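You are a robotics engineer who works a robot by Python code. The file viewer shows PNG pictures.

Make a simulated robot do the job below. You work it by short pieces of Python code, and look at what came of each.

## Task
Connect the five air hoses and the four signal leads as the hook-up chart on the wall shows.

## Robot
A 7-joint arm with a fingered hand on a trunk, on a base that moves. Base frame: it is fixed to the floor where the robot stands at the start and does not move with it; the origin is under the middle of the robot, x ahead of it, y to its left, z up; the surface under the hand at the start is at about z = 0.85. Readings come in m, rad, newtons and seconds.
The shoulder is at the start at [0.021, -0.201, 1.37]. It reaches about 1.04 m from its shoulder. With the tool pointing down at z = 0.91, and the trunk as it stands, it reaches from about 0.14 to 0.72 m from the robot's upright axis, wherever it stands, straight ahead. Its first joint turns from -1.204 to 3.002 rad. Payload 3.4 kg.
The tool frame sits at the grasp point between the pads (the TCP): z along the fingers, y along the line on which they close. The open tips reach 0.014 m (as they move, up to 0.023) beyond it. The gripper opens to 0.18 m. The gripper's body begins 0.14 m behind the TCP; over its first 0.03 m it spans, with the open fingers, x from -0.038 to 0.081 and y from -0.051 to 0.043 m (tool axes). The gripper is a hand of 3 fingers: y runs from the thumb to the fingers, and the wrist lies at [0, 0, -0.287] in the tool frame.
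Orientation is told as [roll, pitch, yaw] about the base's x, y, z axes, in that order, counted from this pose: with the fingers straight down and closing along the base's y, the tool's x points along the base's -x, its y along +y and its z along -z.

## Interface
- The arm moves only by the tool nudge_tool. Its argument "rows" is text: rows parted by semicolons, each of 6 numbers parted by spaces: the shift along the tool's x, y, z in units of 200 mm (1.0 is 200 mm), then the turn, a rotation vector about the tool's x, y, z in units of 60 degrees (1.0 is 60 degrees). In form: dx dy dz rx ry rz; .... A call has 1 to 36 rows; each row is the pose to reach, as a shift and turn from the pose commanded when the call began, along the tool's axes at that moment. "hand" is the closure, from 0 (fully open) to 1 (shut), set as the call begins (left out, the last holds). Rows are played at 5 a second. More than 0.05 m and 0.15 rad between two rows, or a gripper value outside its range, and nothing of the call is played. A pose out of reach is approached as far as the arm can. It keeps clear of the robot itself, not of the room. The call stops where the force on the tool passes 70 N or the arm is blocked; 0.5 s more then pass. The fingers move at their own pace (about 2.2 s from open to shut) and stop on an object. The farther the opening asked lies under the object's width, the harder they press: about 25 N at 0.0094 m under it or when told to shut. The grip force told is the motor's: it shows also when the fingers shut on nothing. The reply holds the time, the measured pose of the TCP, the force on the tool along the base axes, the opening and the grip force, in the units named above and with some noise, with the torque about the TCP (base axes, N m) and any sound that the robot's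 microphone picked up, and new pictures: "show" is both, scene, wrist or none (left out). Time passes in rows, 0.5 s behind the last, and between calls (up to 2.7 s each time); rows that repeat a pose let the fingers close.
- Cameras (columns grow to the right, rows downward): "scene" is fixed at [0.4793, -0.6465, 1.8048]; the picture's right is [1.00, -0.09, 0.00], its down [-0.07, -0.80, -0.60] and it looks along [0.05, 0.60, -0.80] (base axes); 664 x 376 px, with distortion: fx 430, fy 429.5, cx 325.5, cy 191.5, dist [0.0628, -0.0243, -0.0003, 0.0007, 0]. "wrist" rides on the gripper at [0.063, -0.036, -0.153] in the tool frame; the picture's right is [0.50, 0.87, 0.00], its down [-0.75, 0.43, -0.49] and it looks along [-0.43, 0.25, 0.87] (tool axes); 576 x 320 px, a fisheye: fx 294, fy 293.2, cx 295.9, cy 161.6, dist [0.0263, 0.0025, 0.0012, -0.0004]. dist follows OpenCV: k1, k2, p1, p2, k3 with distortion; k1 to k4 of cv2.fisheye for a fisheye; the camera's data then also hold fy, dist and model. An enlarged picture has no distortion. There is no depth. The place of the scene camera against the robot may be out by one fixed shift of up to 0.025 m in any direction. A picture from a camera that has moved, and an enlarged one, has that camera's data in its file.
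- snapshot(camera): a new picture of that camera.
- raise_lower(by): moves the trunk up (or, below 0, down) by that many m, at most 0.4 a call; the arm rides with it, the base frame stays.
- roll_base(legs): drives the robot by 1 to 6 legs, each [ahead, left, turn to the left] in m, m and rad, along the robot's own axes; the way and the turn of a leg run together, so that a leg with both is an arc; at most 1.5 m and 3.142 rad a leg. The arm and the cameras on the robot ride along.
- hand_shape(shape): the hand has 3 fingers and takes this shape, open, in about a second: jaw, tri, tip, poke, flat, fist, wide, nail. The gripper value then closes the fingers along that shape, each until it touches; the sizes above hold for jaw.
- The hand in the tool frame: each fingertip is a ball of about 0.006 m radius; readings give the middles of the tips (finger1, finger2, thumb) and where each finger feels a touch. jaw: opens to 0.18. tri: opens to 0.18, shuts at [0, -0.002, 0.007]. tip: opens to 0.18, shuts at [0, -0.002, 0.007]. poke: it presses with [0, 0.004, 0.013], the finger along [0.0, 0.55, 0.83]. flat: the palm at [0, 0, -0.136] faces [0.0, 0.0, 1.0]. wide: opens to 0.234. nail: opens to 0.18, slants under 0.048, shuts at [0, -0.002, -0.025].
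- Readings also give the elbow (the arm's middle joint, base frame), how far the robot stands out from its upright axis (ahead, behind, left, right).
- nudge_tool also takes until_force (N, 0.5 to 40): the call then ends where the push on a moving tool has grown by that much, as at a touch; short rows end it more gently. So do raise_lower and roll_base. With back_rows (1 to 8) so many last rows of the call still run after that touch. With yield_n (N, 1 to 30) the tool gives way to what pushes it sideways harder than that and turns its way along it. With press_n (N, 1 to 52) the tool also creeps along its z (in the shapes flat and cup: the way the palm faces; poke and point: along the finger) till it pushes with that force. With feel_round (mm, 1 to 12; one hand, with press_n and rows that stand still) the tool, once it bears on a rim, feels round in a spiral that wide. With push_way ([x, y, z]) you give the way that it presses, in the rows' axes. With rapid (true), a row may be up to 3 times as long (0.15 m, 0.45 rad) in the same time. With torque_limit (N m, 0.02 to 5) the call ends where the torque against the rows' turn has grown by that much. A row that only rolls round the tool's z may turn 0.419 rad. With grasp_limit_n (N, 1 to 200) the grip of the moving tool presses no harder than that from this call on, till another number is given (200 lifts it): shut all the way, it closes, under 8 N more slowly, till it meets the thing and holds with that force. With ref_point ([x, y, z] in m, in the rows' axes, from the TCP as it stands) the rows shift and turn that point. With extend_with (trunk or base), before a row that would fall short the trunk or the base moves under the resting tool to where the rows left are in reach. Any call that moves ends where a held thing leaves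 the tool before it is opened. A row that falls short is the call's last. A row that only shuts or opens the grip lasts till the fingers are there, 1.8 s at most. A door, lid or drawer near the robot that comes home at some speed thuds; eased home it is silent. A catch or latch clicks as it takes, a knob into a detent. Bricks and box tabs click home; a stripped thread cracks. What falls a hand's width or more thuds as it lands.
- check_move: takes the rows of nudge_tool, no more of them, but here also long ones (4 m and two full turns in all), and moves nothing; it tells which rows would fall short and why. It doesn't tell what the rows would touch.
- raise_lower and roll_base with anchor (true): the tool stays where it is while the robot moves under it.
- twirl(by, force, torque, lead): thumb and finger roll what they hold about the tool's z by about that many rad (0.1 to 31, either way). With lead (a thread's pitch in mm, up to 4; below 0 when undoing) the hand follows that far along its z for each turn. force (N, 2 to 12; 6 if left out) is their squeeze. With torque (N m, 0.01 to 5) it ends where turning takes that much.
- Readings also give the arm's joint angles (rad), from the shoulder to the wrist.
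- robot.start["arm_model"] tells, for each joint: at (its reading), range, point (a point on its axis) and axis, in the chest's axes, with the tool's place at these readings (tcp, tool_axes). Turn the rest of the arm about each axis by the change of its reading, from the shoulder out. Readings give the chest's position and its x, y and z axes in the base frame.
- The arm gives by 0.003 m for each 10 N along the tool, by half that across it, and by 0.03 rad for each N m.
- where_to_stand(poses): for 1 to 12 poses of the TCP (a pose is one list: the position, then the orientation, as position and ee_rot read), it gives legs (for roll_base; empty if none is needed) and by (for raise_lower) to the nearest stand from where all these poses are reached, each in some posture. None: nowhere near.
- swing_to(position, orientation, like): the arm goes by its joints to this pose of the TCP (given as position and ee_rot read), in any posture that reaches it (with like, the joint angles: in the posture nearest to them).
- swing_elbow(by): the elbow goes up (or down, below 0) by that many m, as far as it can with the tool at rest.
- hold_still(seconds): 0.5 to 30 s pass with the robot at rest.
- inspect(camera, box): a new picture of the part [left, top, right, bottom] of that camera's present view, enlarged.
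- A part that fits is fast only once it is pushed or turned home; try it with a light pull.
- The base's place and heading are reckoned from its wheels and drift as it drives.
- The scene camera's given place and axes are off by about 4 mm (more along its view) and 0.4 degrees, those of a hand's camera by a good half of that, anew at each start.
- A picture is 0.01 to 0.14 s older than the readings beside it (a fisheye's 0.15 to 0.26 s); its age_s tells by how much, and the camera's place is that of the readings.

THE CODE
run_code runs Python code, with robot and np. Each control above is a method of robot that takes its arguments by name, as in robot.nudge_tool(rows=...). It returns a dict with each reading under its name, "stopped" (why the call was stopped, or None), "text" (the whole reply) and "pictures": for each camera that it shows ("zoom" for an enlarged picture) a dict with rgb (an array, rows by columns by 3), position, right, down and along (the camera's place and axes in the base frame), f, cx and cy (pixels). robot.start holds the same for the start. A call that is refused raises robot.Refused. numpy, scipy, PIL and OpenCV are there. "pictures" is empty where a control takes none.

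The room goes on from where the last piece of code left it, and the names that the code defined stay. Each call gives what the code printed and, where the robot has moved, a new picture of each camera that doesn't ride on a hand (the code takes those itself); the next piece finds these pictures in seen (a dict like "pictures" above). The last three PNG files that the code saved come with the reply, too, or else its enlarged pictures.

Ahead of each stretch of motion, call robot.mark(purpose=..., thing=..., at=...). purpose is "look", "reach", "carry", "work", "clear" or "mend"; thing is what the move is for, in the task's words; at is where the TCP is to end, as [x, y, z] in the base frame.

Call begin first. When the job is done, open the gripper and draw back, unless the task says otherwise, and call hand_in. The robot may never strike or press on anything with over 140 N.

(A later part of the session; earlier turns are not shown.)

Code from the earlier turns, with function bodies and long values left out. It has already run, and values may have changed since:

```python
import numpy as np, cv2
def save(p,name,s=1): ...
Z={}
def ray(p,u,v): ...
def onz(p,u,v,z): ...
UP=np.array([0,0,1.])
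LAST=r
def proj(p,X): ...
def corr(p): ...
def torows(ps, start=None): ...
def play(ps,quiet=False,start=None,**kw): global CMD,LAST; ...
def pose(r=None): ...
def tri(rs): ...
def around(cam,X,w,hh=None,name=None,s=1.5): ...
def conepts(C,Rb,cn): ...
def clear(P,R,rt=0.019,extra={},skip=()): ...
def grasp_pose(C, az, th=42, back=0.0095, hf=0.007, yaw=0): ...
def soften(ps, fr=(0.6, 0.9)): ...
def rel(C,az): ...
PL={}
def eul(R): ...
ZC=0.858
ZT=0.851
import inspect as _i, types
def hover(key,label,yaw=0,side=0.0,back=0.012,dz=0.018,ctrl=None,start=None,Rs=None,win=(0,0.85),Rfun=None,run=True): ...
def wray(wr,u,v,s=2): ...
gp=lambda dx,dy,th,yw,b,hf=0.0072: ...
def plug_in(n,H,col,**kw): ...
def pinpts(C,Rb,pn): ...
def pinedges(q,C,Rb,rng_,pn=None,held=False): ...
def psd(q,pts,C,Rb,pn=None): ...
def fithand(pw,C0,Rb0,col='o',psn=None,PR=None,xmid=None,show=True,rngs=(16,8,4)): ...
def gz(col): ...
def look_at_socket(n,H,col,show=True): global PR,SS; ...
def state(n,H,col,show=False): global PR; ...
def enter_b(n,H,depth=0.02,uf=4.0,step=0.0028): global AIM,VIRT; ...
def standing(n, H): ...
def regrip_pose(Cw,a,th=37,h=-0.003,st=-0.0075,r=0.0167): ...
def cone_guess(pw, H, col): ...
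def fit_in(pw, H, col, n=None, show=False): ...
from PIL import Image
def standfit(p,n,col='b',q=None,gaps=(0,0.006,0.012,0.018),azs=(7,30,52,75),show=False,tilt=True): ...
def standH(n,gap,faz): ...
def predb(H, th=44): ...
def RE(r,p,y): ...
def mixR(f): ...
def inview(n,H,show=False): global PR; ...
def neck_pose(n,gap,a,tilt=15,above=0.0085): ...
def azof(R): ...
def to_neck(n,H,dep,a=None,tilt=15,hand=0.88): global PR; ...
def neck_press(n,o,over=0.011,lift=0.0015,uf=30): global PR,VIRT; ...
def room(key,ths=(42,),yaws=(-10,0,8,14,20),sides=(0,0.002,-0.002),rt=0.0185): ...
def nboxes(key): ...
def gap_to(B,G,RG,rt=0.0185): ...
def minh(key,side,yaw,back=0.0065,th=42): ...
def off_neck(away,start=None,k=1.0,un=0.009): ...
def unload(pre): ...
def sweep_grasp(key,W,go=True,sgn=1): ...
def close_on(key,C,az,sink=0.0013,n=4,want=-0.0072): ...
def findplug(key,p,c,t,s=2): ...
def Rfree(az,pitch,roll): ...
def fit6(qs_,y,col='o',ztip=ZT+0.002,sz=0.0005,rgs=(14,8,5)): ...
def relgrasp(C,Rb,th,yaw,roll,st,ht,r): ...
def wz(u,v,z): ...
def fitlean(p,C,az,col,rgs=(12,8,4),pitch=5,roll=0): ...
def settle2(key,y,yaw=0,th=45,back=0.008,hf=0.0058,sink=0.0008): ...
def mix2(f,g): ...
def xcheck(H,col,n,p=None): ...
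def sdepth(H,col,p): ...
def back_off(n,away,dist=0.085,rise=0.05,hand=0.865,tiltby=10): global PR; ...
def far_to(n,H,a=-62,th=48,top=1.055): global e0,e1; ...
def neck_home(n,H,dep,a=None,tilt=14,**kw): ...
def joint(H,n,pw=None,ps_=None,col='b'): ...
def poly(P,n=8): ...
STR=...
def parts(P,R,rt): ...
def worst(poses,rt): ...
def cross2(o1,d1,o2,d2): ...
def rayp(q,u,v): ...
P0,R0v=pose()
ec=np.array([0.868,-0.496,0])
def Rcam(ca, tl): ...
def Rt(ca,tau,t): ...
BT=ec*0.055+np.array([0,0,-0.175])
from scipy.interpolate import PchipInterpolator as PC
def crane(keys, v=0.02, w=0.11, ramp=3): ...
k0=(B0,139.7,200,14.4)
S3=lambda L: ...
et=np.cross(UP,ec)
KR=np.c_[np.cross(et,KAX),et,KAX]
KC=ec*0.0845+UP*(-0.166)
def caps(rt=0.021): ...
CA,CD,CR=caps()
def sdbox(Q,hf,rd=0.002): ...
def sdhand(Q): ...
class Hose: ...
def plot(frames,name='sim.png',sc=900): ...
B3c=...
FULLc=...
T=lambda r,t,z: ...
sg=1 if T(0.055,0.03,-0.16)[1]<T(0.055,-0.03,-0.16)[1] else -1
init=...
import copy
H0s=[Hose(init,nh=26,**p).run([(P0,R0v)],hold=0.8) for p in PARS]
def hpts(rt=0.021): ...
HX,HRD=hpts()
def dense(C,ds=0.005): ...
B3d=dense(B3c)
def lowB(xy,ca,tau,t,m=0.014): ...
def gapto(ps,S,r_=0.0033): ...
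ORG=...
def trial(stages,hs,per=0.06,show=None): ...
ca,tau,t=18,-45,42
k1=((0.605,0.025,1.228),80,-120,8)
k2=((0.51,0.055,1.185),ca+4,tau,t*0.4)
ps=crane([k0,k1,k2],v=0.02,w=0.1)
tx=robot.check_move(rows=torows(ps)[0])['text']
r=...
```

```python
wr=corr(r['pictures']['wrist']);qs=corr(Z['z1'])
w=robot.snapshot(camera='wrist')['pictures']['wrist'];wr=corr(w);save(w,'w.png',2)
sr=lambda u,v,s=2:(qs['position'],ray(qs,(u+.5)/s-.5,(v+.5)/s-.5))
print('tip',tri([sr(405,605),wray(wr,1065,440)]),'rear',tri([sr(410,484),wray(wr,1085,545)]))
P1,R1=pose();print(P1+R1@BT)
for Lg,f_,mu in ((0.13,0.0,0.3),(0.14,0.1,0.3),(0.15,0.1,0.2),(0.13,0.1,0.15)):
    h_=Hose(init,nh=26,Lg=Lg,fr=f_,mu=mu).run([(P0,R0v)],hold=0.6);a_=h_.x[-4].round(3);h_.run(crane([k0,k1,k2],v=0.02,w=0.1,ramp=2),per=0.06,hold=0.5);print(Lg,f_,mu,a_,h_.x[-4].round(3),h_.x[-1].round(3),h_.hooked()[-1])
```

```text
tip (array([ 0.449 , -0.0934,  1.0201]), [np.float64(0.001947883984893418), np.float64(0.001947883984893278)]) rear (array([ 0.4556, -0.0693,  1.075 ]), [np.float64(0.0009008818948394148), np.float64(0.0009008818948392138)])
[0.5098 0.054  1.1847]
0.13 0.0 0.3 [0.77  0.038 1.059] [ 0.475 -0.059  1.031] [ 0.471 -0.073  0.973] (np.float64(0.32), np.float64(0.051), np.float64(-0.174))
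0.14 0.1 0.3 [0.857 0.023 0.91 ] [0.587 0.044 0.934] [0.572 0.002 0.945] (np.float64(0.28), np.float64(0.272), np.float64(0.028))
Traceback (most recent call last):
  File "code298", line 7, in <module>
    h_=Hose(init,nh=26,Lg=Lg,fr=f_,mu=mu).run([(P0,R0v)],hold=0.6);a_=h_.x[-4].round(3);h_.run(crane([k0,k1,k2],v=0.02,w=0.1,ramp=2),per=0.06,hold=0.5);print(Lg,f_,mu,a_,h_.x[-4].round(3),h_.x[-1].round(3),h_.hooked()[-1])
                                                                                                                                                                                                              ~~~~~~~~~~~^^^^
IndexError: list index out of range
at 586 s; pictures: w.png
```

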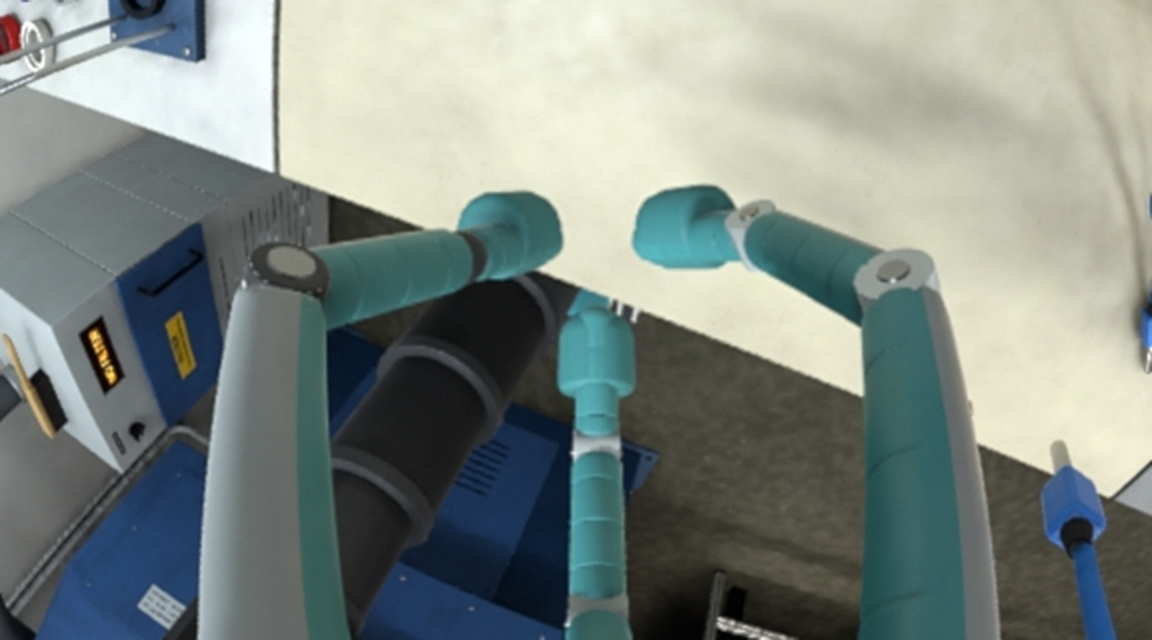

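```python
T=lambda r,t,z:P1+R1@(ec*r+et*t+UP*z)
init2=[(0.663,0.051,0.944),(0.65,0.056,1.0),(0.59,0.07,1.075),T(0.075,sg*0.027,-0.15),T(0.052,0,-0.177),T(0.04,-sg*0.045,-0.17),(0.463,-0.045,1.12),(0.456,-0.069,1.075),(0.449,-0.093,1.02)]
PARS=[dict(Lg=0.125,fr=0.0,mu=0.8,nh=24),dict(Lg=0.125,fr=0.2,mu=0.8,nh=24),dict(Lg=0.125,fr=0.1,mu=0.35,nh=24)]
H0s=[Hose(init2,**p).run([(P1,R1)],hold=0.8) for p in PARS]
for x in H0s: print(round(x.len0,3),x.x[-4].round(3),x.x[-1].round(3))
for (ca,tau,t),xy in [((18,-45,42),(0.535,0.05)),((18,-30,48),(0.535,0.05)),((18,-15,48),(0.535,0.05))]:
    Bl=np.array(lowB(xy,ca,tau,t));k3=((0.52,0.05,1.09),ca+2,tau,t*0.65);k4=(Bl,ca,tau,t);k5=(Bl+np.array([-0.03,0.09,0.0]),ca+4,tau,t);k6=(Bl+np.array([-0.035,0.13,0.12]),ca+25,tau,t*0.7)
    ps=crane([k2,k3,k4,k5,k6],v=0.04,w=0.14)
    print(ca,tau,t,Bl.round(3),robot.check_move(rows=torows(ps)[0])['text'][:110].replace('\n',' | '),gapto(ps,B3d),min(clear(*x,0.021) for x in ps));trial([[k2,k3,k4],[k4,k5],[k5,k6]],H0s,show=1 if tau==-30 else None)
```

```text
0.577 [ 0.478 -0.055  1.073] [ 0.472 -0.075  1.017]
0.577 [ 0.478 -0.056  1.071] [ 0.472 -0.077  1.015]
0.577 [ 0.478 -0.049  1.073] [ 0.473 -0.07   1.017]
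18 -45 42 [0.535 0.05  1.007] every row is in reach | fingertips at the last pose, as now bent (base frame): [[0.413, 0.202, 0.961], [0.383, 0 61 (np.float64(102.9), 'V')
0  tip [0.443, -0.115, 0.854] x (0.042, -0.188) F 0.06| tip [0.453, -0.116, 0.86] x () F 0.00| tip [0.449, -0.116, 0.86] x () F 0.00 B3 105 org 93
1  tip [0.447, -0.115, 0.854] x (0.042, -0.19) F 0.06| tip [0.455, -0.116, 0.861] x () F 0.00| tip [0.453, -0.116, 0.861] x () F 0.00 B3 103 org 93
2  tip [0.429, -0.141, 0.856] x (0.046, -0.182) F 0.12| tip [0.435, -0.147, 0.86] x () F 0.00| tip [0.435, -0.147, 0.86] x () F 0.00 B3 96 org 92
18 -30 48 [0.535 0.05  0.984] every row is in reach | fingertips at the last pose, as now bent (base frame): [[0.39, 0.188, 0.951], [0.362, 0. 69 (np.float64(87.8), 'V')
0  tip [0.434, -0.122, 0.856] x (0.041, -0.181) F 0.11| tip [0.447, -0.124, 0.86] x () F 0.00| tip [0.443, -0.124, 0.86] x () F 0.00 B3 105 org 88
1  tip [0.436, -0.122, 0.856] x (0.041, -0.18) F 0.14| tip [0.447, -0.124, 0.861] x () F 0.00| tip [0.446, -0.124, 0.861] x () F 0.00 B3 104 org 88
2  tip [0.417, -0.146, 0.855] x (0.041, -0.179) F 0.10| tip [0.428, -0.152, 0.86] x () F 0.00| tip [0.428, -0.152, 0.86] x () F 0.00 B3 97 org 87
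18 -15 48 [0.535 0.05  0.975] every row is in reach | fingertips at the last pose, as now bent (base frame): [[0.382, 0.164, 0.949], [0.355, 0 61 (np.float64(82.1), 'V')
0  tip [0.43, -0.124, 0.855] x (0.043, -0.18) F 0.16| tip [0.444, -0.126, 0.86] x () F 0.00| tip [0.441, -0.126, 0.86] x () F 0.00 B3 101 org 83
1  tip [0.431, -0.126, 0.856] x (0.043, -0.18) F 0.17| tip [0.443, -0.127, 0.861] x () F 0.00| tip [0.442, -0.127, 0.861] x () F 0.00 B3 101 org 84
2  tip [0.411, -0.146, 0.854] x (0.041, -0.179) F 0.12| tip [0.426, -0.153, 0.86] x () F 0.00| tip [0.426, -0.153, 0.86] x () F 0.00 B3 98 org 83
at 586 s; pictures: scene, sim.png
```

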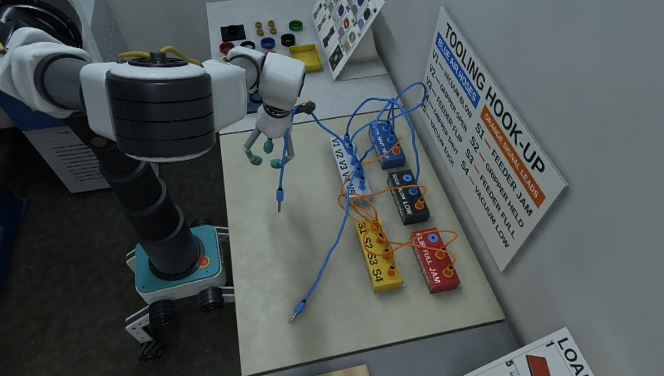

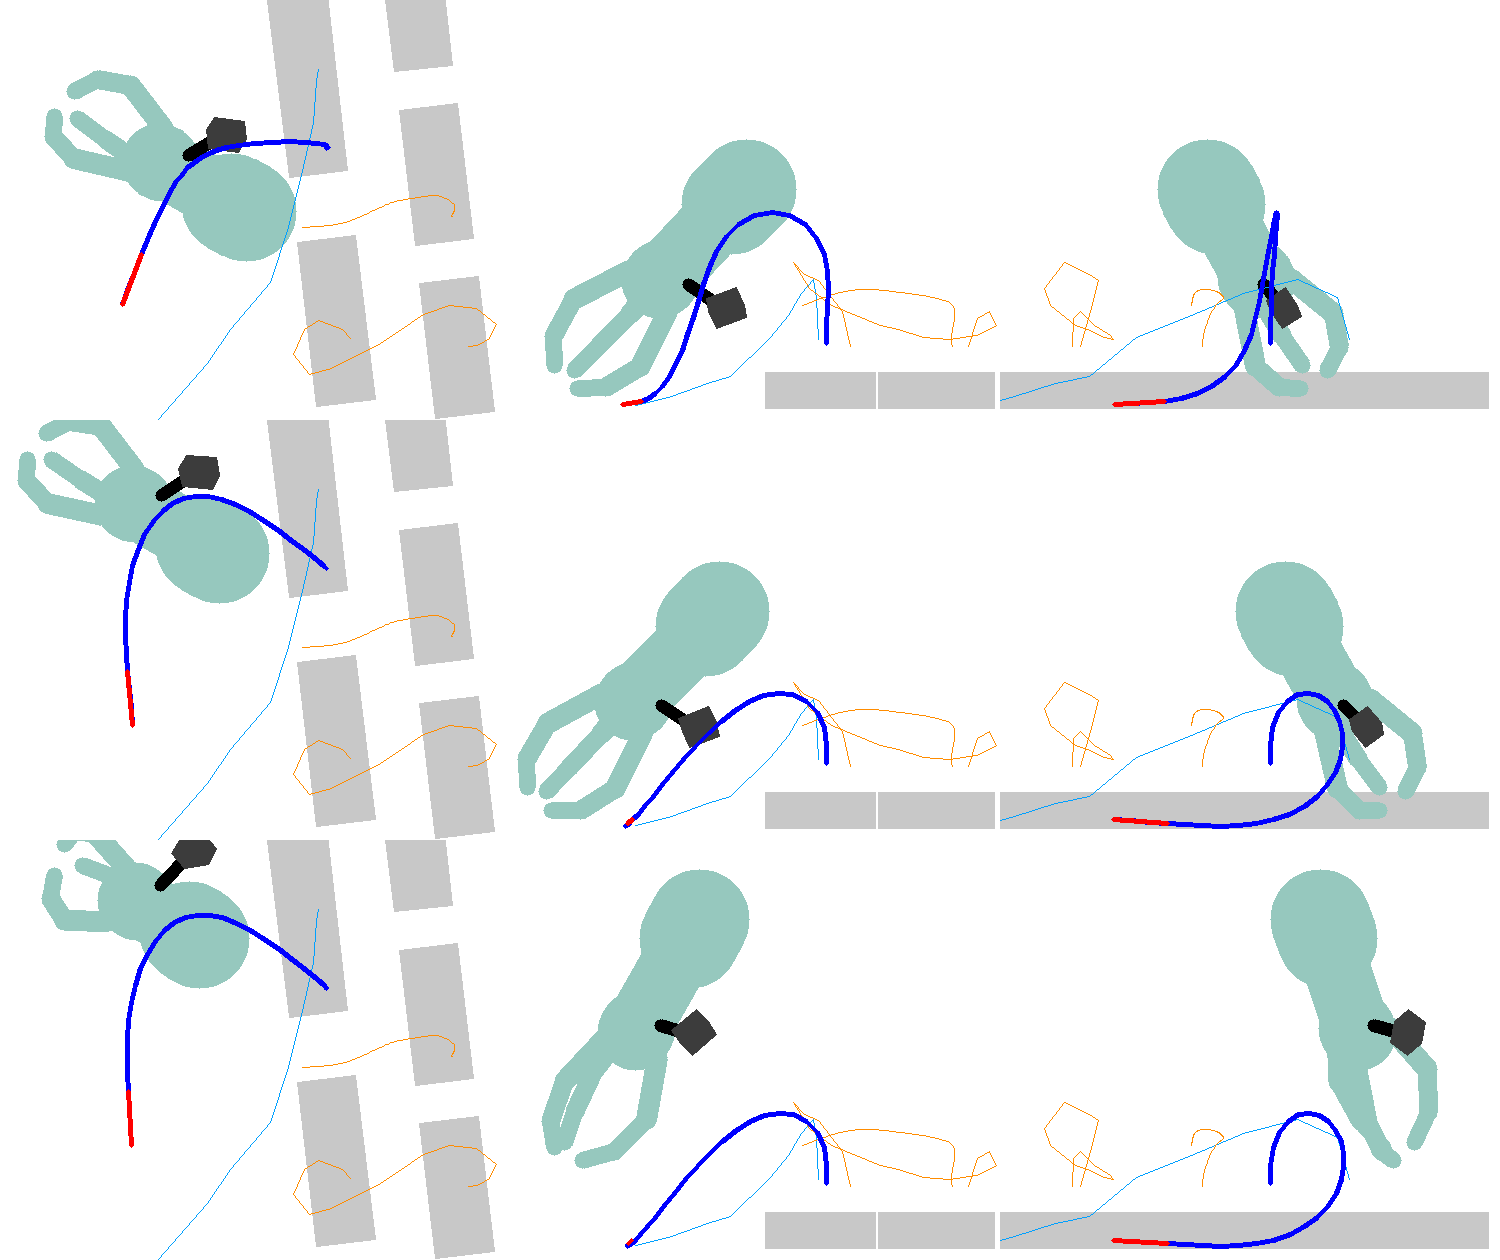

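```python
ca,tau,t=18,-42,45
Bl=np.array(lowB((0.535,0.05),ca,tau,t,m=0.018));k3=((0.52,0.05,1.09),ca+2,tau,t*0.65);k4=(Bl,ca,tau,t)
ps=soften(crane([k2,k3,k4],v=0.018,w=0.08),(0.85,));tx=robot.check_move(rows=torows(ps)[0])['text'];print(len(ps),tx[:200])
if 'every row' in tx:
    robot.mark(purpose='mend',thing='lay the V5 air hose end on the table',at=ps[-1][0].round(4).tolist())
    r=play(ps,show='wrist');print(r.get('heard'));save(r['pictures']['wrist'],'w.png',2)
    around('scene',np.array([0.55,0.0,0.98]),260,name='z1',s=2)
```

```text
11 every row is in reach
fingertips at the last pose, as now bent (base frame): [[0.403, 0.106, 0.879], [0.377, 0.107, 0.899], [0.399, 0.131, 0.899]]
time: 588.9 | position: [0.3961, 0.1105, 0.897] | ee_rot: [-0.46, -0.654, 3.1] | force: [-0.8, -0.4, -0.6] | torque: [0.01, -0.01, -0.02] | width: 0.0245 | gripper_force: 0.0 | fingertips: [[0.0153, 0.0082, 0.0081], [-0.0159, 0.0084, 0.0067], [0.0009, -0.0195, 0.0064]] | joint angles: [1.489, 0.897, -2.098, 1.883, 2.248, -0.923, 2.464] | joints allow a turn about the tool's z of: [0.873, -5.585]
  n 11 err [-0.7058  0.0838  0.3117] [-0.2973 -0.1973  0.3635] stopped None
None
at 589 s; pictures: scene, w.png, z1.png
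```

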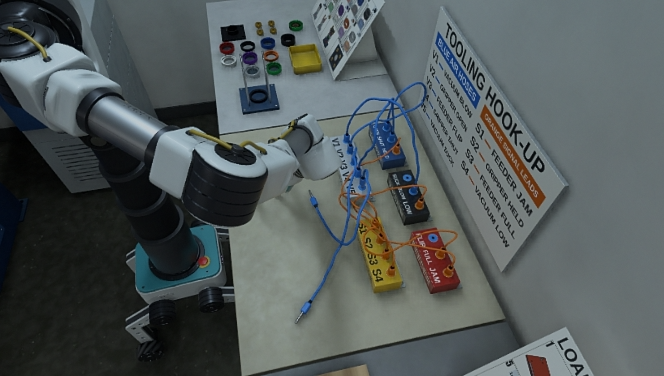

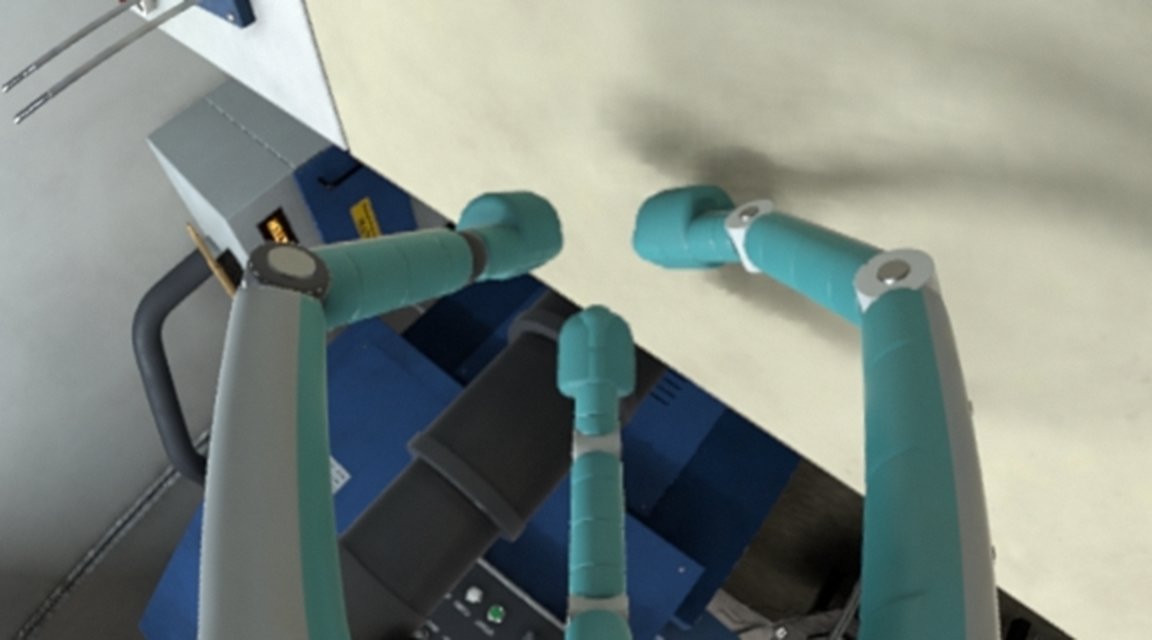

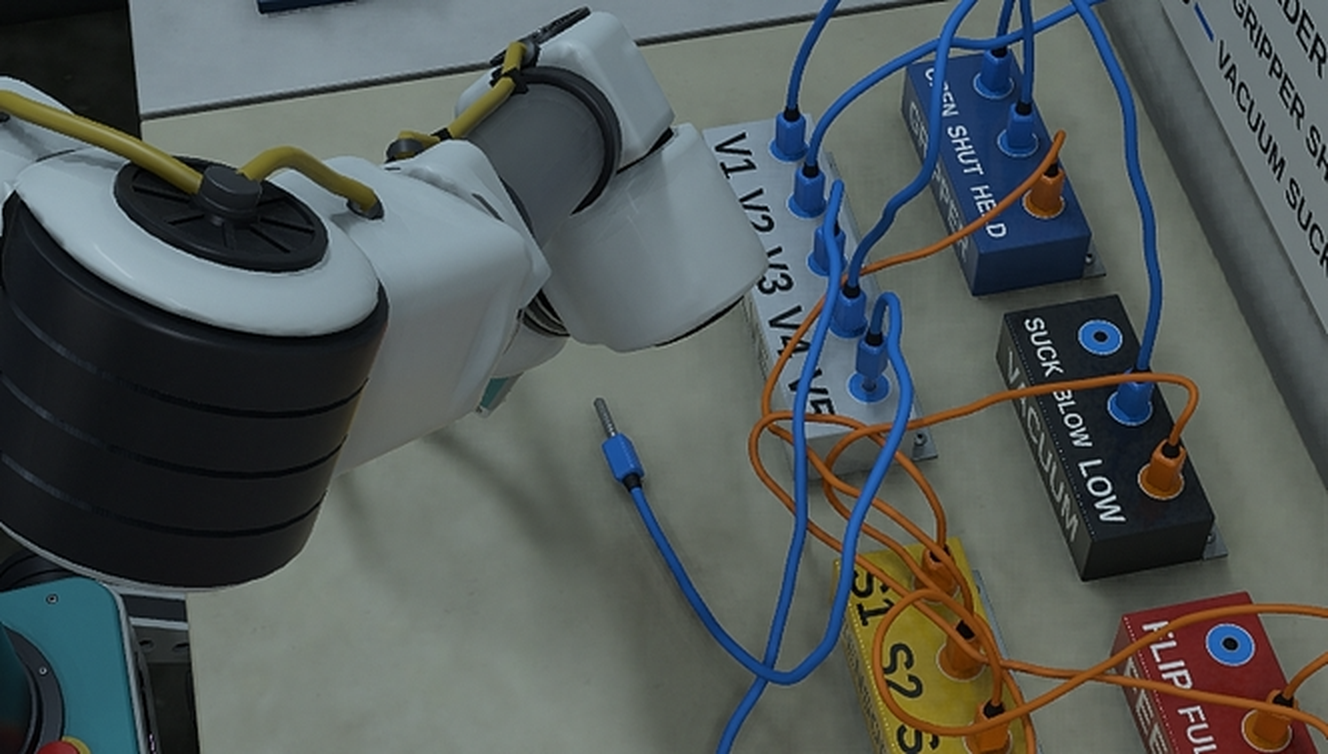

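```python
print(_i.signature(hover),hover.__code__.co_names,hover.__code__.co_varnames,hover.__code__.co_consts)
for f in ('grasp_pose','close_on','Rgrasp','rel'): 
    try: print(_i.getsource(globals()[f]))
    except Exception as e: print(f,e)
findplug('B5n',Z['z1'],(623,458),(600,400))
around('scene',np.r_[PL['B5n'][0][:2],ZC],60,name='z2',s=1.5)
y=fitlean(Z['z2'],*PL['B5n'][:2],'b')
```

```text
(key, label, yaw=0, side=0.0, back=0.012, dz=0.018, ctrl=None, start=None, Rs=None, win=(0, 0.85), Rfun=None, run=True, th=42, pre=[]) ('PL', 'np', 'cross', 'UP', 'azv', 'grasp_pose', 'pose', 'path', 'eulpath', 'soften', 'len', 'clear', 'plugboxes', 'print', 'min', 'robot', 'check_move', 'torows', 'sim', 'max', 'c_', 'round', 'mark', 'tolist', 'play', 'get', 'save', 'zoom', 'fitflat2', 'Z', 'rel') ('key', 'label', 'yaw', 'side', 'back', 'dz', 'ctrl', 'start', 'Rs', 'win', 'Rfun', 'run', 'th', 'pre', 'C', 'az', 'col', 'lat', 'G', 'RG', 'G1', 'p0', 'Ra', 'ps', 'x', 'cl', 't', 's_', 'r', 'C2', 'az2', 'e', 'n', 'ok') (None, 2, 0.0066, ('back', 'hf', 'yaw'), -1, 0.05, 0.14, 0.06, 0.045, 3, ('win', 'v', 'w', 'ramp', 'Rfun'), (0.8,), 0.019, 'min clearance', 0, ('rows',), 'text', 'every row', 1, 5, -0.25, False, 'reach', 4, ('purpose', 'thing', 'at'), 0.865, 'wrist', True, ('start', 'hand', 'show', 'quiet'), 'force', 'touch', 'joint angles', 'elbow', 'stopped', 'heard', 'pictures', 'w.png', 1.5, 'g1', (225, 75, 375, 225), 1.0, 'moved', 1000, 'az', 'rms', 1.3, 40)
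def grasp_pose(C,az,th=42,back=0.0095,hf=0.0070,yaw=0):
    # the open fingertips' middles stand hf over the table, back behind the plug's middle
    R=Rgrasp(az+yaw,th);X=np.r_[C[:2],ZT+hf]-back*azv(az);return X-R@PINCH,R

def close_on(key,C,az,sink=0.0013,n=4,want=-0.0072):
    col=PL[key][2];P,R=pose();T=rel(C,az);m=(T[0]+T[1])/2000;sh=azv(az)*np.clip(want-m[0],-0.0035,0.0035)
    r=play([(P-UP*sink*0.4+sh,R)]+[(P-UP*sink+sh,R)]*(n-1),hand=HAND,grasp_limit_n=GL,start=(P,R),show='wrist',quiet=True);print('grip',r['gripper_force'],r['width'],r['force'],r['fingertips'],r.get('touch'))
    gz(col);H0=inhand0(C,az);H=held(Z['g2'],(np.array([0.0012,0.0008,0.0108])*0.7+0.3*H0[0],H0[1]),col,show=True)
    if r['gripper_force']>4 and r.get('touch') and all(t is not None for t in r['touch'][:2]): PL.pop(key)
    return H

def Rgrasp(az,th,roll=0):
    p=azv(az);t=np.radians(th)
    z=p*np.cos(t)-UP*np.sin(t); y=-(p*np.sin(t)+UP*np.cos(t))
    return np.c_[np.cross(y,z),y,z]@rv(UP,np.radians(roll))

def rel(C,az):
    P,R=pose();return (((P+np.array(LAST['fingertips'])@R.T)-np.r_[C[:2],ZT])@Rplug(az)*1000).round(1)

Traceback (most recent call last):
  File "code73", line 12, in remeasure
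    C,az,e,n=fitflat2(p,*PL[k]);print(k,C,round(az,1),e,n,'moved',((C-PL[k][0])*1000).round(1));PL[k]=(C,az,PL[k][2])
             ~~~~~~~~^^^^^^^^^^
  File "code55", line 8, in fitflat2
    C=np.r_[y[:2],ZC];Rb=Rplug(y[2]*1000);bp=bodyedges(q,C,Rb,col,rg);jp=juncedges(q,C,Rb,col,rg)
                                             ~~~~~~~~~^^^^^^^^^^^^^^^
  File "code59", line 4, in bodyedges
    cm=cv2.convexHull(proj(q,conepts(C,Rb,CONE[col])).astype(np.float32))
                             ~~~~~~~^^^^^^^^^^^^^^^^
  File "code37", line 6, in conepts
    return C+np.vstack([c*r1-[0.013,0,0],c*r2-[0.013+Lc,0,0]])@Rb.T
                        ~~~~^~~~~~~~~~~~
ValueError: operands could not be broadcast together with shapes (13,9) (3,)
at 589 s; pictures: 2595_zoom.png
```

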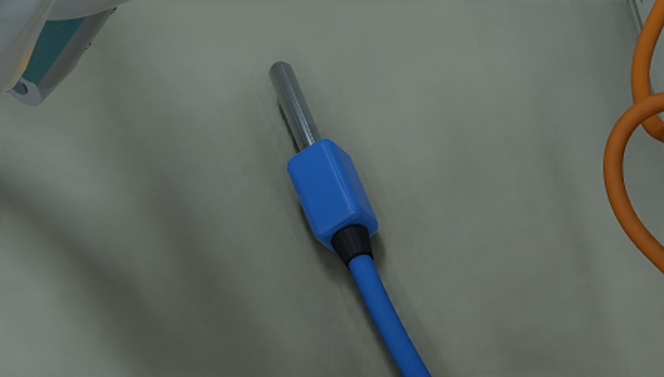

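```python
import types
new={'CA','CD','CR','CL','KAX','KR','KC','et','ec','BT','HX','HRD','PC','T','OTH','ORG','PARS','sg','k0','k1','k2','k3','k4','k5','k6','ca','tau','t','fr','init','sr','Rt','Rcam','caps','dense','plot','trial','Hs','S3','B0','Bl','zz','nrm','sc','q','w','s','o','d','X','B','R','P','P1','R1','R2','w2','pp','tx','res_','cs','keys','s2','s_','time','copy','os','hpts','sdbox','sdhand','cross2','rayp','lowB','gapto','crane','tj','dj','Hj','p','f','a_','h_','x','u','v','nm','wp','k','S','r_','t0','c','ps2','Lg','mu','xy'}
def allnames(c):
    o=set(c.co_names)
    for k_ in c.co_consts:
        if isinstance(k_,types.CodeType): o|=allnames(k_)
    return o
for nm_,f_ in list(globals().items()):
    if isinstance(f_,types.FunctionType) and f_.__code__.co_filename.startswith('code'):
        no=int(''.join(ch_ for ch_ in f_.__code__.co_filename if ch_.isdigit()) or 0)
        hit_=allnames(f_.__code__)&new-{'copy','T','x'}
        if hit_ and no<286: print(nm_,no,hit_)
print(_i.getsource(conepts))
import linecache
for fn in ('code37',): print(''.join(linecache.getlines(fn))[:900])
```

```text
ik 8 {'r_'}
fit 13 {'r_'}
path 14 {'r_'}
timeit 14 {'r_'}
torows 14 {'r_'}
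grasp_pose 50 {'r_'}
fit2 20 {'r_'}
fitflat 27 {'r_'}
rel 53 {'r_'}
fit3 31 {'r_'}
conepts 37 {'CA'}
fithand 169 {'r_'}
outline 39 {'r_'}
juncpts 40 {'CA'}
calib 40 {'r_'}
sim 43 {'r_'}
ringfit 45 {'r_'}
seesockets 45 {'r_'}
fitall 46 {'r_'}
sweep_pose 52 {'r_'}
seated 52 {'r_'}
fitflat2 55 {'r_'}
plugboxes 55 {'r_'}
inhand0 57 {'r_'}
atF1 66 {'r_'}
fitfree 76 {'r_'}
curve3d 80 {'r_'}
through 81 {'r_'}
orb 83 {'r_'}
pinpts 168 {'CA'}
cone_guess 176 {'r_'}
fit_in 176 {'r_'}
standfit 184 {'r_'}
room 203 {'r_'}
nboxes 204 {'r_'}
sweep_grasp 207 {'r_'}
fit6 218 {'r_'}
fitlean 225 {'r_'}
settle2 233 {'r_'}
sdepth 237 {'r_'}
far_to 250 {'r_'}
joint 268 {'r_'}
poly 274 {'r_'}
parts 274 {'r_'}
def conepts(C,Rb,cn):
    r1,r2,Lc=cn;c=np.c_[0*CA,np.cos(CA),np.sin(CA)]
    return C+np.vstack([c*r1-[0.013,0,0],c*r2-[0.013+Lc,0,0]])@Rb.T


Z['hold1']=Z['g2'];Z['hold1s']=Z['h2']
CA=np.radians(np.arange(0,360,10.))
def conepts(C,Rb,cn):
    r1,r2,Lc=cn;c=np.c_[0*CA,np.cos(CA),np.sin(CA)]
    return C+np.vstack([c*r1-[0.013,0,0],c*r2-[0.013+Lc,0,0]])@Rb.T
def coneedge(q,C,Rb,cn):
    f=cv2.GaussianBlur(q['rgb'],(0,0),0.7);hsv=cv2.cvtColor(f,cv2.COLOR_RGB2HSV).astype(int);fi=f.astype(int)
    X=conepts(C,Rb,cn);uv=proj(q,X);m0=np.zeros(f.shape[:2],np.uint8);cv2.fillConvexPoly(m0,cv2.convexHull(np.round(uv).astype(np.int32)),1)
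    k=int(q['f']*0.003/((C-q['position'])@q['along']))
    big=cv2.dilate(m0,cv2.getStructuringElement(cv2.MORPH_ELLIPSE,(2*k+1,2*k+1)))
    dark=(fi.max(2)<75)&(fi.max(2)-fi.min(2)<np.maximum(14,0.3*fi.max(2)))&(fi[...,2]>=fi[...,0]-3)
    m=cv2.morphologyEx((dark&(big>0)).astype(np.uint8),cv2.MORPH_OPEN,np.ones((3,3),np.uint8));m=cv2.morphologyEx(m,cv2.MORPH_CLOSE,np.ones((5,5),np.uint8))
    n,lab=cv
at 589 s; pictures: none, as the robot has not moved
```

```python
CPA=CA.copy();CA=np.radians(np.arange(0,360,10.))
for f_ in (sdhand,plot): f_.__code__=f_.__code__.replace(co_names=tuple('CPA' if x=='CA' else x for x in f_.__code__.co_names))
findplug('B5n',Z['z1'],(623,458),(600,400))
around('scene',np.r_[PL['B5n'][0][:2],ZC],60,name='z2',s=1.5)
y=fitlean(Z['z2'],*PL['B5n'][:2],'b');PL['B5n']=(y[:2],y[3]*1000,'b')
G,RG=grasp_pose(y[:2],y[3]*1000,45,back=0.008,hf=0.0056);print(G,np.degrees(eul(RG)),gapto([(G,RG)],B3d),gapto([(G,RG)],ORG),clear(G,RG),pose()[0],np.degrees(eul(pose()[1])))
P,R=pose()
hover('B5n','loose plug of the V5 air hose',yaw=0,back=0.010,th=45,dz=0.018,ctrl=[P+np.array([0.02,-0.01,0.05]),G+np.array([-0.02,0.02,0.06])],run=False)
```

```text
B5n [0.5322 0.0401] 105.8 1.78 73 moved [-0.2 -0.8]
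lean fit [0.5322 0.0398 0.8581] [106.2   1.1   0.8] rms 0.87 81 17 8
[0.5339 0.0338 0.8683] [ -45.       0.    -163.829] 3 3 (np.float64(27.5), 'V') [0.396  0.1105 0.8981] [ -26.408   -37.4173 -182.288 ]
10 min clearance (np.float64(28.5), 'V')
every row is in reach
fingertips at the last pose, as now bent (base frame): [[0.551, 0.035, 0.875], [0.52, 0.027, 0.875], [0.53, 0.05, 0.895]]
[[ 1.51  0.92 -2.09  1.87  2.26 -0.96  2.44  0.    0.39 -0.26  1.35  0.4   0.11  0.91]
 [ 1.55  1.01 -2.06  1.89  2.2  -0.95  2.3   0.    0.36 -0.29  1.36  0.45  0.08  0.93]
 [ 1.52  1.1  -2.    1.86  2.19 -0.9   2.03  0.    0.34 -0.31  1.35  0.49  0.06  0.93]
 [ 1.4   1.13 -1.89  1.73  2.31 -0.89  1.62  0.    0.33 -0.32  1.34  0.52  0.04  0.92]
 [ 1.32  1.08 -1.86  1.61  2.36 -0.89  1.49  0.    0.34 -0.31  1.32  0.53  0.03  0.89]]
at 589 s; pictures: scene, z2.png, ov.png
```

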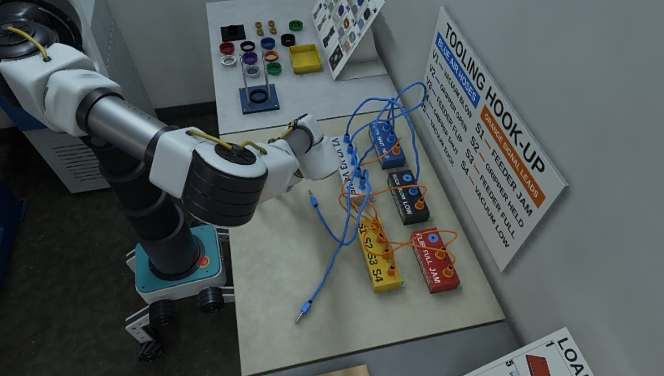

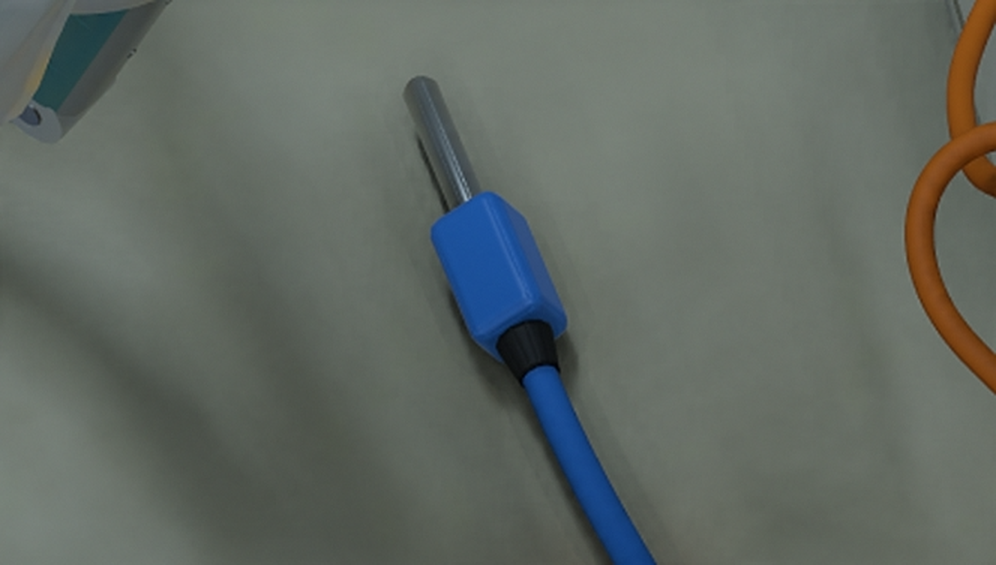

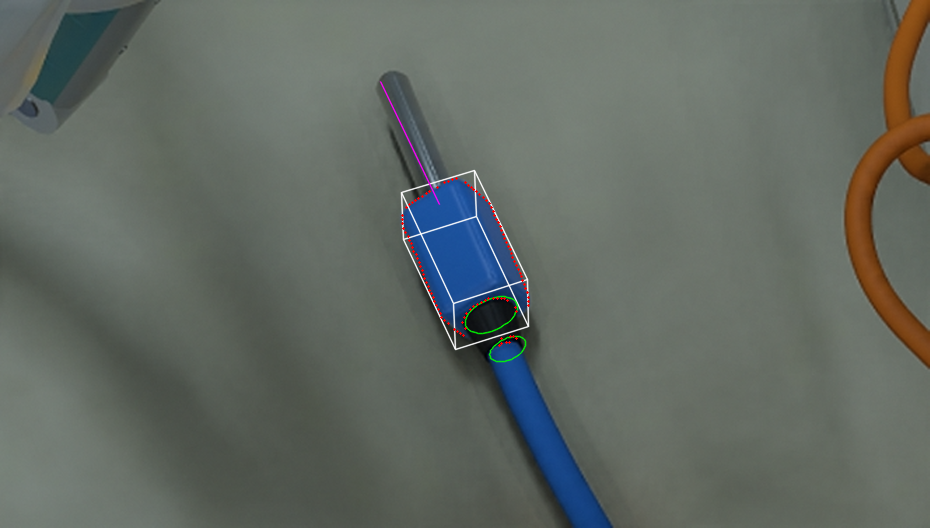

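```python
for ro in (-30,30): y=fitlean(Z['z2'],*PL['B5n'][:2],'b',roll=ro,pitch=0);print(ro,y)
y=fitlean(Z['z2'],*PL['B5n'][:2],'b',roll=-30,pitch=0)
zz=around('scene',np.array([0.6,-0.03,0.93]),130,name='z1',s=2);q=corr(zz);im=cv2.resize(q['rgb'],None,fx=2,fy=2)
for yaw,col in ((0,(255,255,0)),(-10,(255,0,255))):
    G,RG=grasp_pose(y[:2],y[3]*1000,45,back=0.008,hf=0.0056,yaw=yaw);A,D,_=caps(0.02)
    print(yaw,'f1 knuckle',(G+RG@(A[2])).round(3),'root',(G+RG@(A[2]+D[2])).round(3),'cam',(G+RG@KC).round(3))
    for a_,d_ in zip(A,D):
        u=proj(q,np.array([G+RG@a_,G+RG@(a_+d_)]))*2;cv2.line(im,tuple(u[0].astype(int)),tuple(u[1].astype(int)),col,2)
Image.fromarray(im).save('ov2.png')
```

```text
lean fit [0.5322 0.0391 0.8593] [103.9   0.2 -27.4] rms 0.16 87 19 13
-30 [ 0.5322  0.0391  0.8593  0.1039  0.0002 -0.0274]
lean fit [0.5322 0.0391 0.8593] [103.9   0.1  62.6] rms 0.16 87 19 14
30 [0.5322 0.0391 0.8593 0.1039 0.0001 0.0626]
lean fit [0.5322 0.0391 0.8593] [103.9   0.2 -27.4] rms 0.16 87 19 13
0 f1 knuckle [ 0.602 -0.025  0.899] root [ 0.591 -0.068  0.955] cam [ 0.626 -0.035  1.015]
-10 f1 knuckle [ 0.591 -0.036  0.899] root [ 0.573 -0.076  0.955] cam [ 0.613 -0.05   1.015]
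at 589 s; pictures: ov.png, z1.png, ov2.png
```

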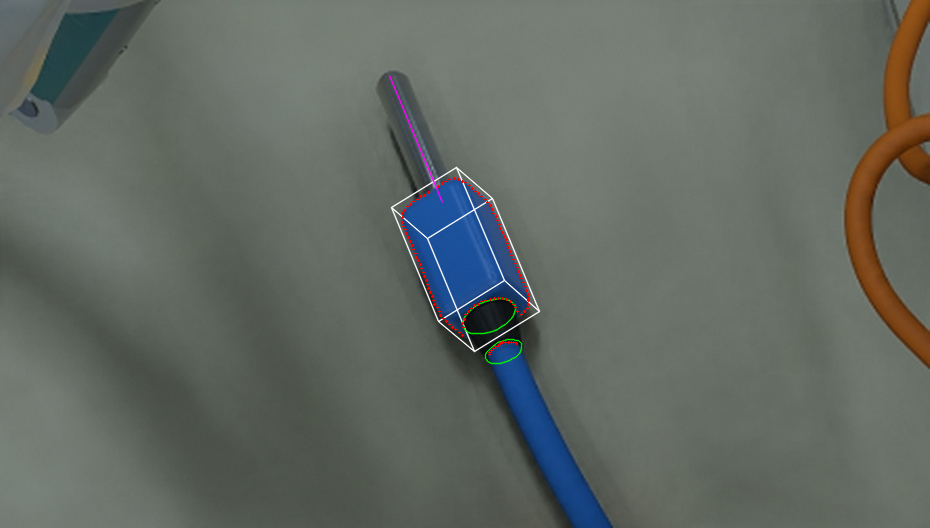

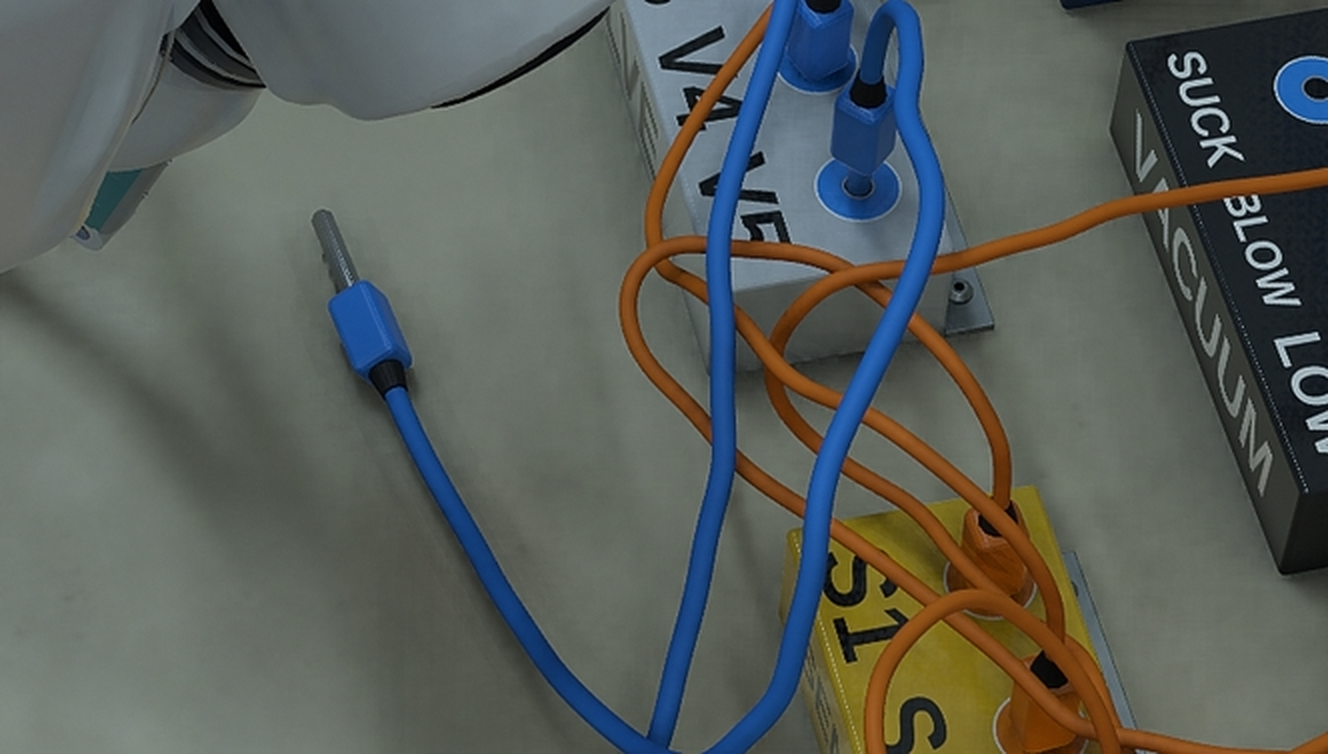

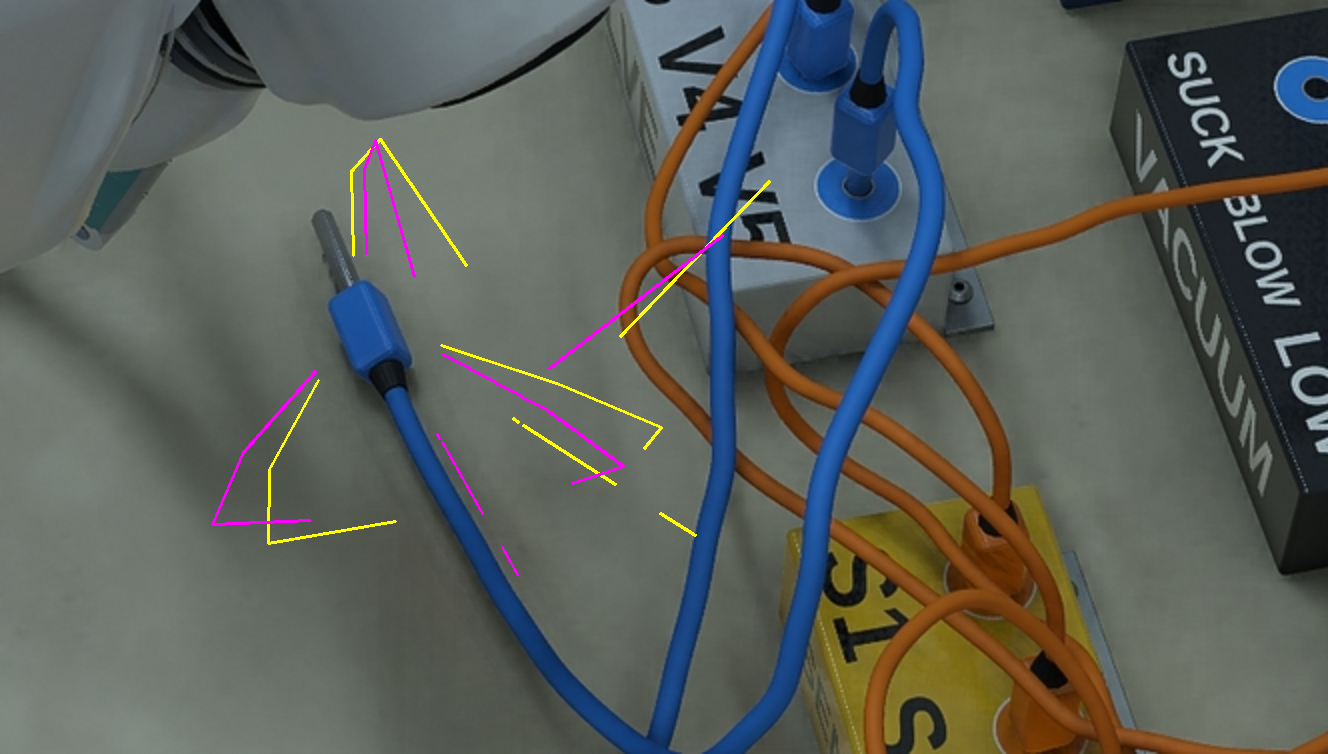

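```python
PL['B5n']=(y[:2],y[3]*1000,'b')
for z_ in (0.93,0.96): print(onz(q,628/2,300/2,z_).round(3),onz(q,680/2,410/2,z_).round(3))
G,RG=grasp_pose(y[:2],y[3]*1000,45,back=0.008,hf=0.0056,yaw=-5);P,R=pose()
hover('B5n','loose plug of the V5 air hose',yaw=-5,back=0.010,th=45,dz=0.018,ctrl=[P+np.array([0.03,-0.015,0.04]),G+np.array([-0.025,0.015,0.055])])
y=fitlean(Z['g1'],*PL['B5n'][:2],'b',pitch=0,roll=-27);print(rel(y[:2],y[3]*1000).tolist())
around('scene',np.array([0.6,-0.03,0.95]),160,name='z1',s=1.5)
```

```text
[ 0.595 -0.007  0.93 ] [ 0.603 -0.041  0.93 ]
[ 0.591 -0.029  0.96 ] [ 0.6   -0.062  0.96 ]
10 min clearance (np.float64(35.5), 'V')
[-0.5, 0.5, 0.0] None [1.307, 1.136, -1.874, 1.71, 2.313, -0.749, 1.613] [0.3202, -0.3239, 1.319] None None
g1 3.66 times; it has an f, cx and cy of its own 1076.2 271.5 334.2 (576, 576, 3)
moved [-0.1  0.1] az 104.3 rms 1.38 61 [[-9.2, -16.0, 24.4], [-7.3, 15.2, 25.2], [10.3, -3.4, 45.3]]
lean fit [0.5332 0.039  0.8593] [103.8  -0.6 -26.1] rms 0.22 87 37 19
[[-8.7, -15.1, 24.4], [-7.0, 16.1, 25.2], [10.8, -2.3, 45.3]]
at 591 s; pictures: scene, g1.png, ov.png, z1.png
```

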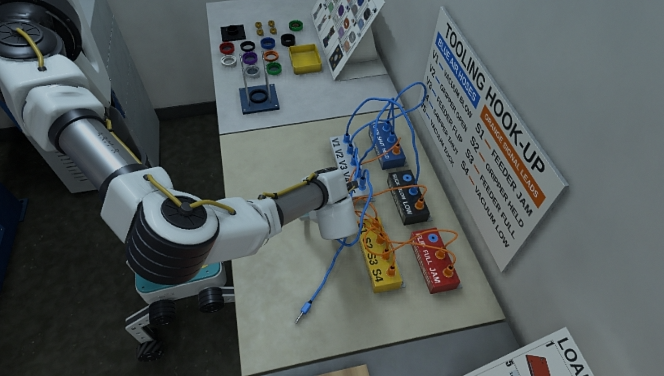

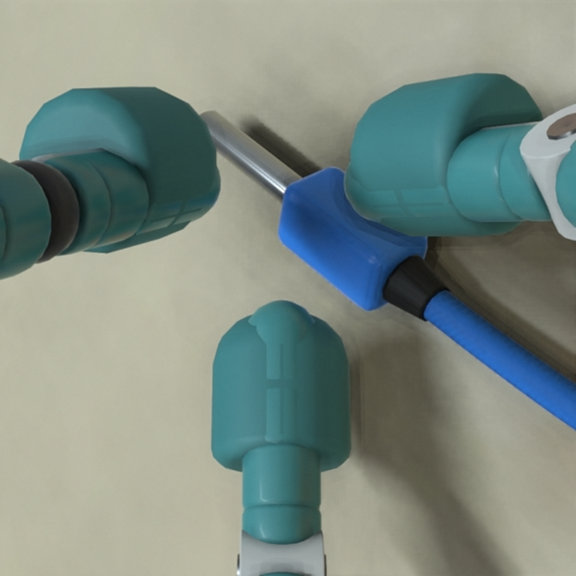

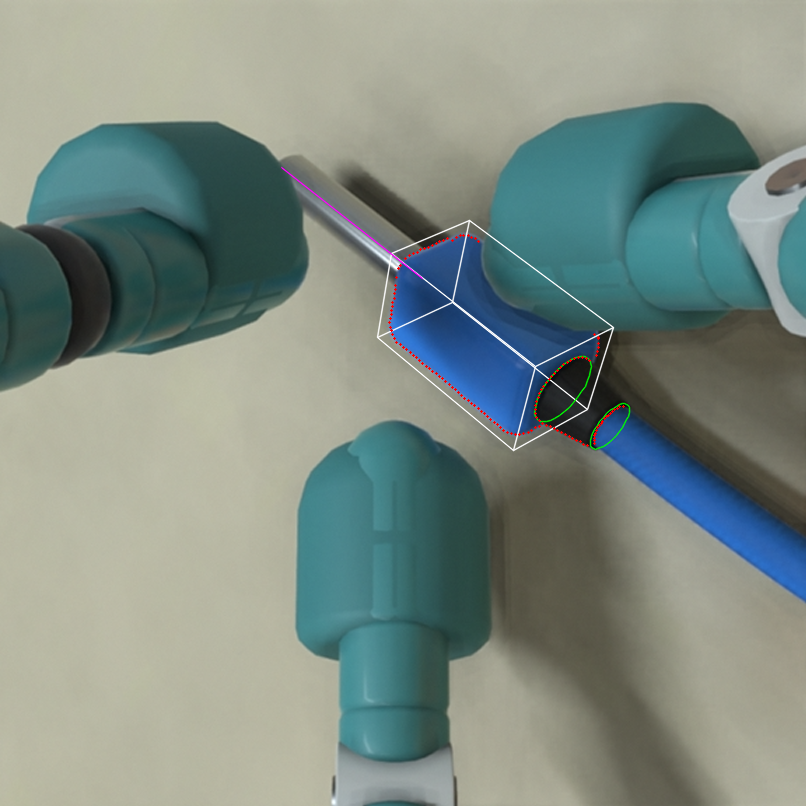

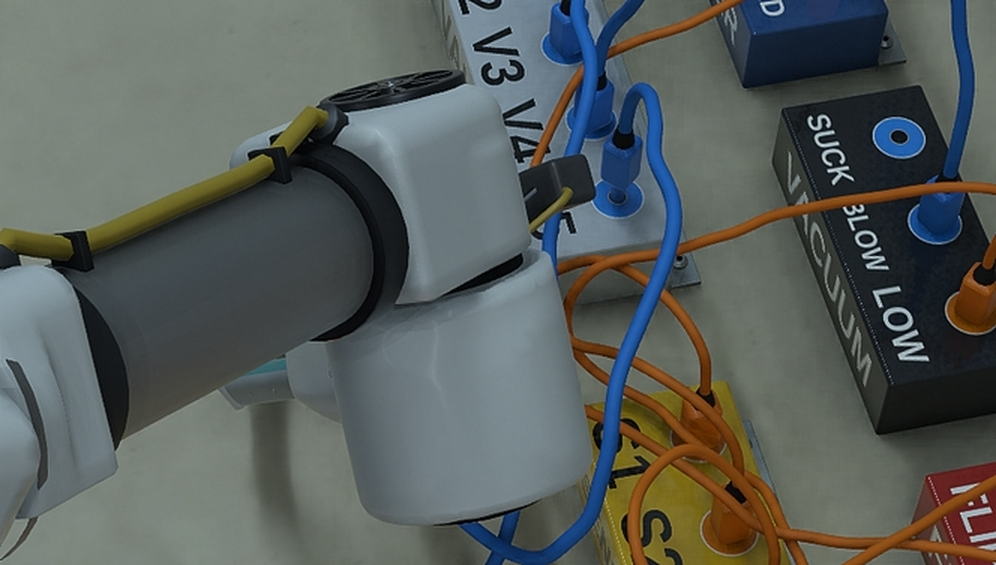

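```python
H=settle2('B5n',y,yaw=-3,th=45,back=0.008,hf=0.0064,sink=0.0012)
w=robot.snapshot(camera='wrist')['pictures']['wrist'];save(w,'w.png',2);print(LAST.get('heard'))
```

```text
g1 4.27 times; it has an f, cx and cy of its own 1255.4 269.0 340.8 (576, 576, 3)
lean fit [0.5333 0.039  0.8594] [105.6  -0.3 -25.6] rms 0.42 143 46 20
[[-7.7, -14.5, 6.6], [-6.1, 16.6, 7.6], [11.9, -1.9, 27.5]] [[0.0143, 0.0117, 0.0149], [-0.0134, 0.0123, 0.0138], None] [-0.3, 0.4, 1.2]
grip 7.3 0.0119 [-0.5, -0.8, 1.5] [[0.011, 0.0049, 0.0075], [-0.0105, 0.0051, 0.0074], [-0.0001, -0.007, 0.0056]] [[0.0074, 0.0052, 0.0075], [-0.0074, 0.0054, 0.007], [-0.0007, -0.0048, 0.0094]]
g2 5.28 times; it has an f, cx and cy of its own 1553.3 306.5 476.9 (576, 576, 3)
C [ 0.1  2.  11. ] th 44.1 yaw -3.4 roll 1.1 tip [ -2.5 -27.8  41.9] rms 0.46 32 48 28 68
depth votes [2.2 0.4 1.5] -> 1.4 C [-0.4  2.5 12.3] tips [[-5.8, -11.1, 1.8], [-4.7, 10.4, 1.3], [1.8, -0.2, 11.4]]
None
at 594 s; pictures: scene, g2.png, ov.png, w.png
```

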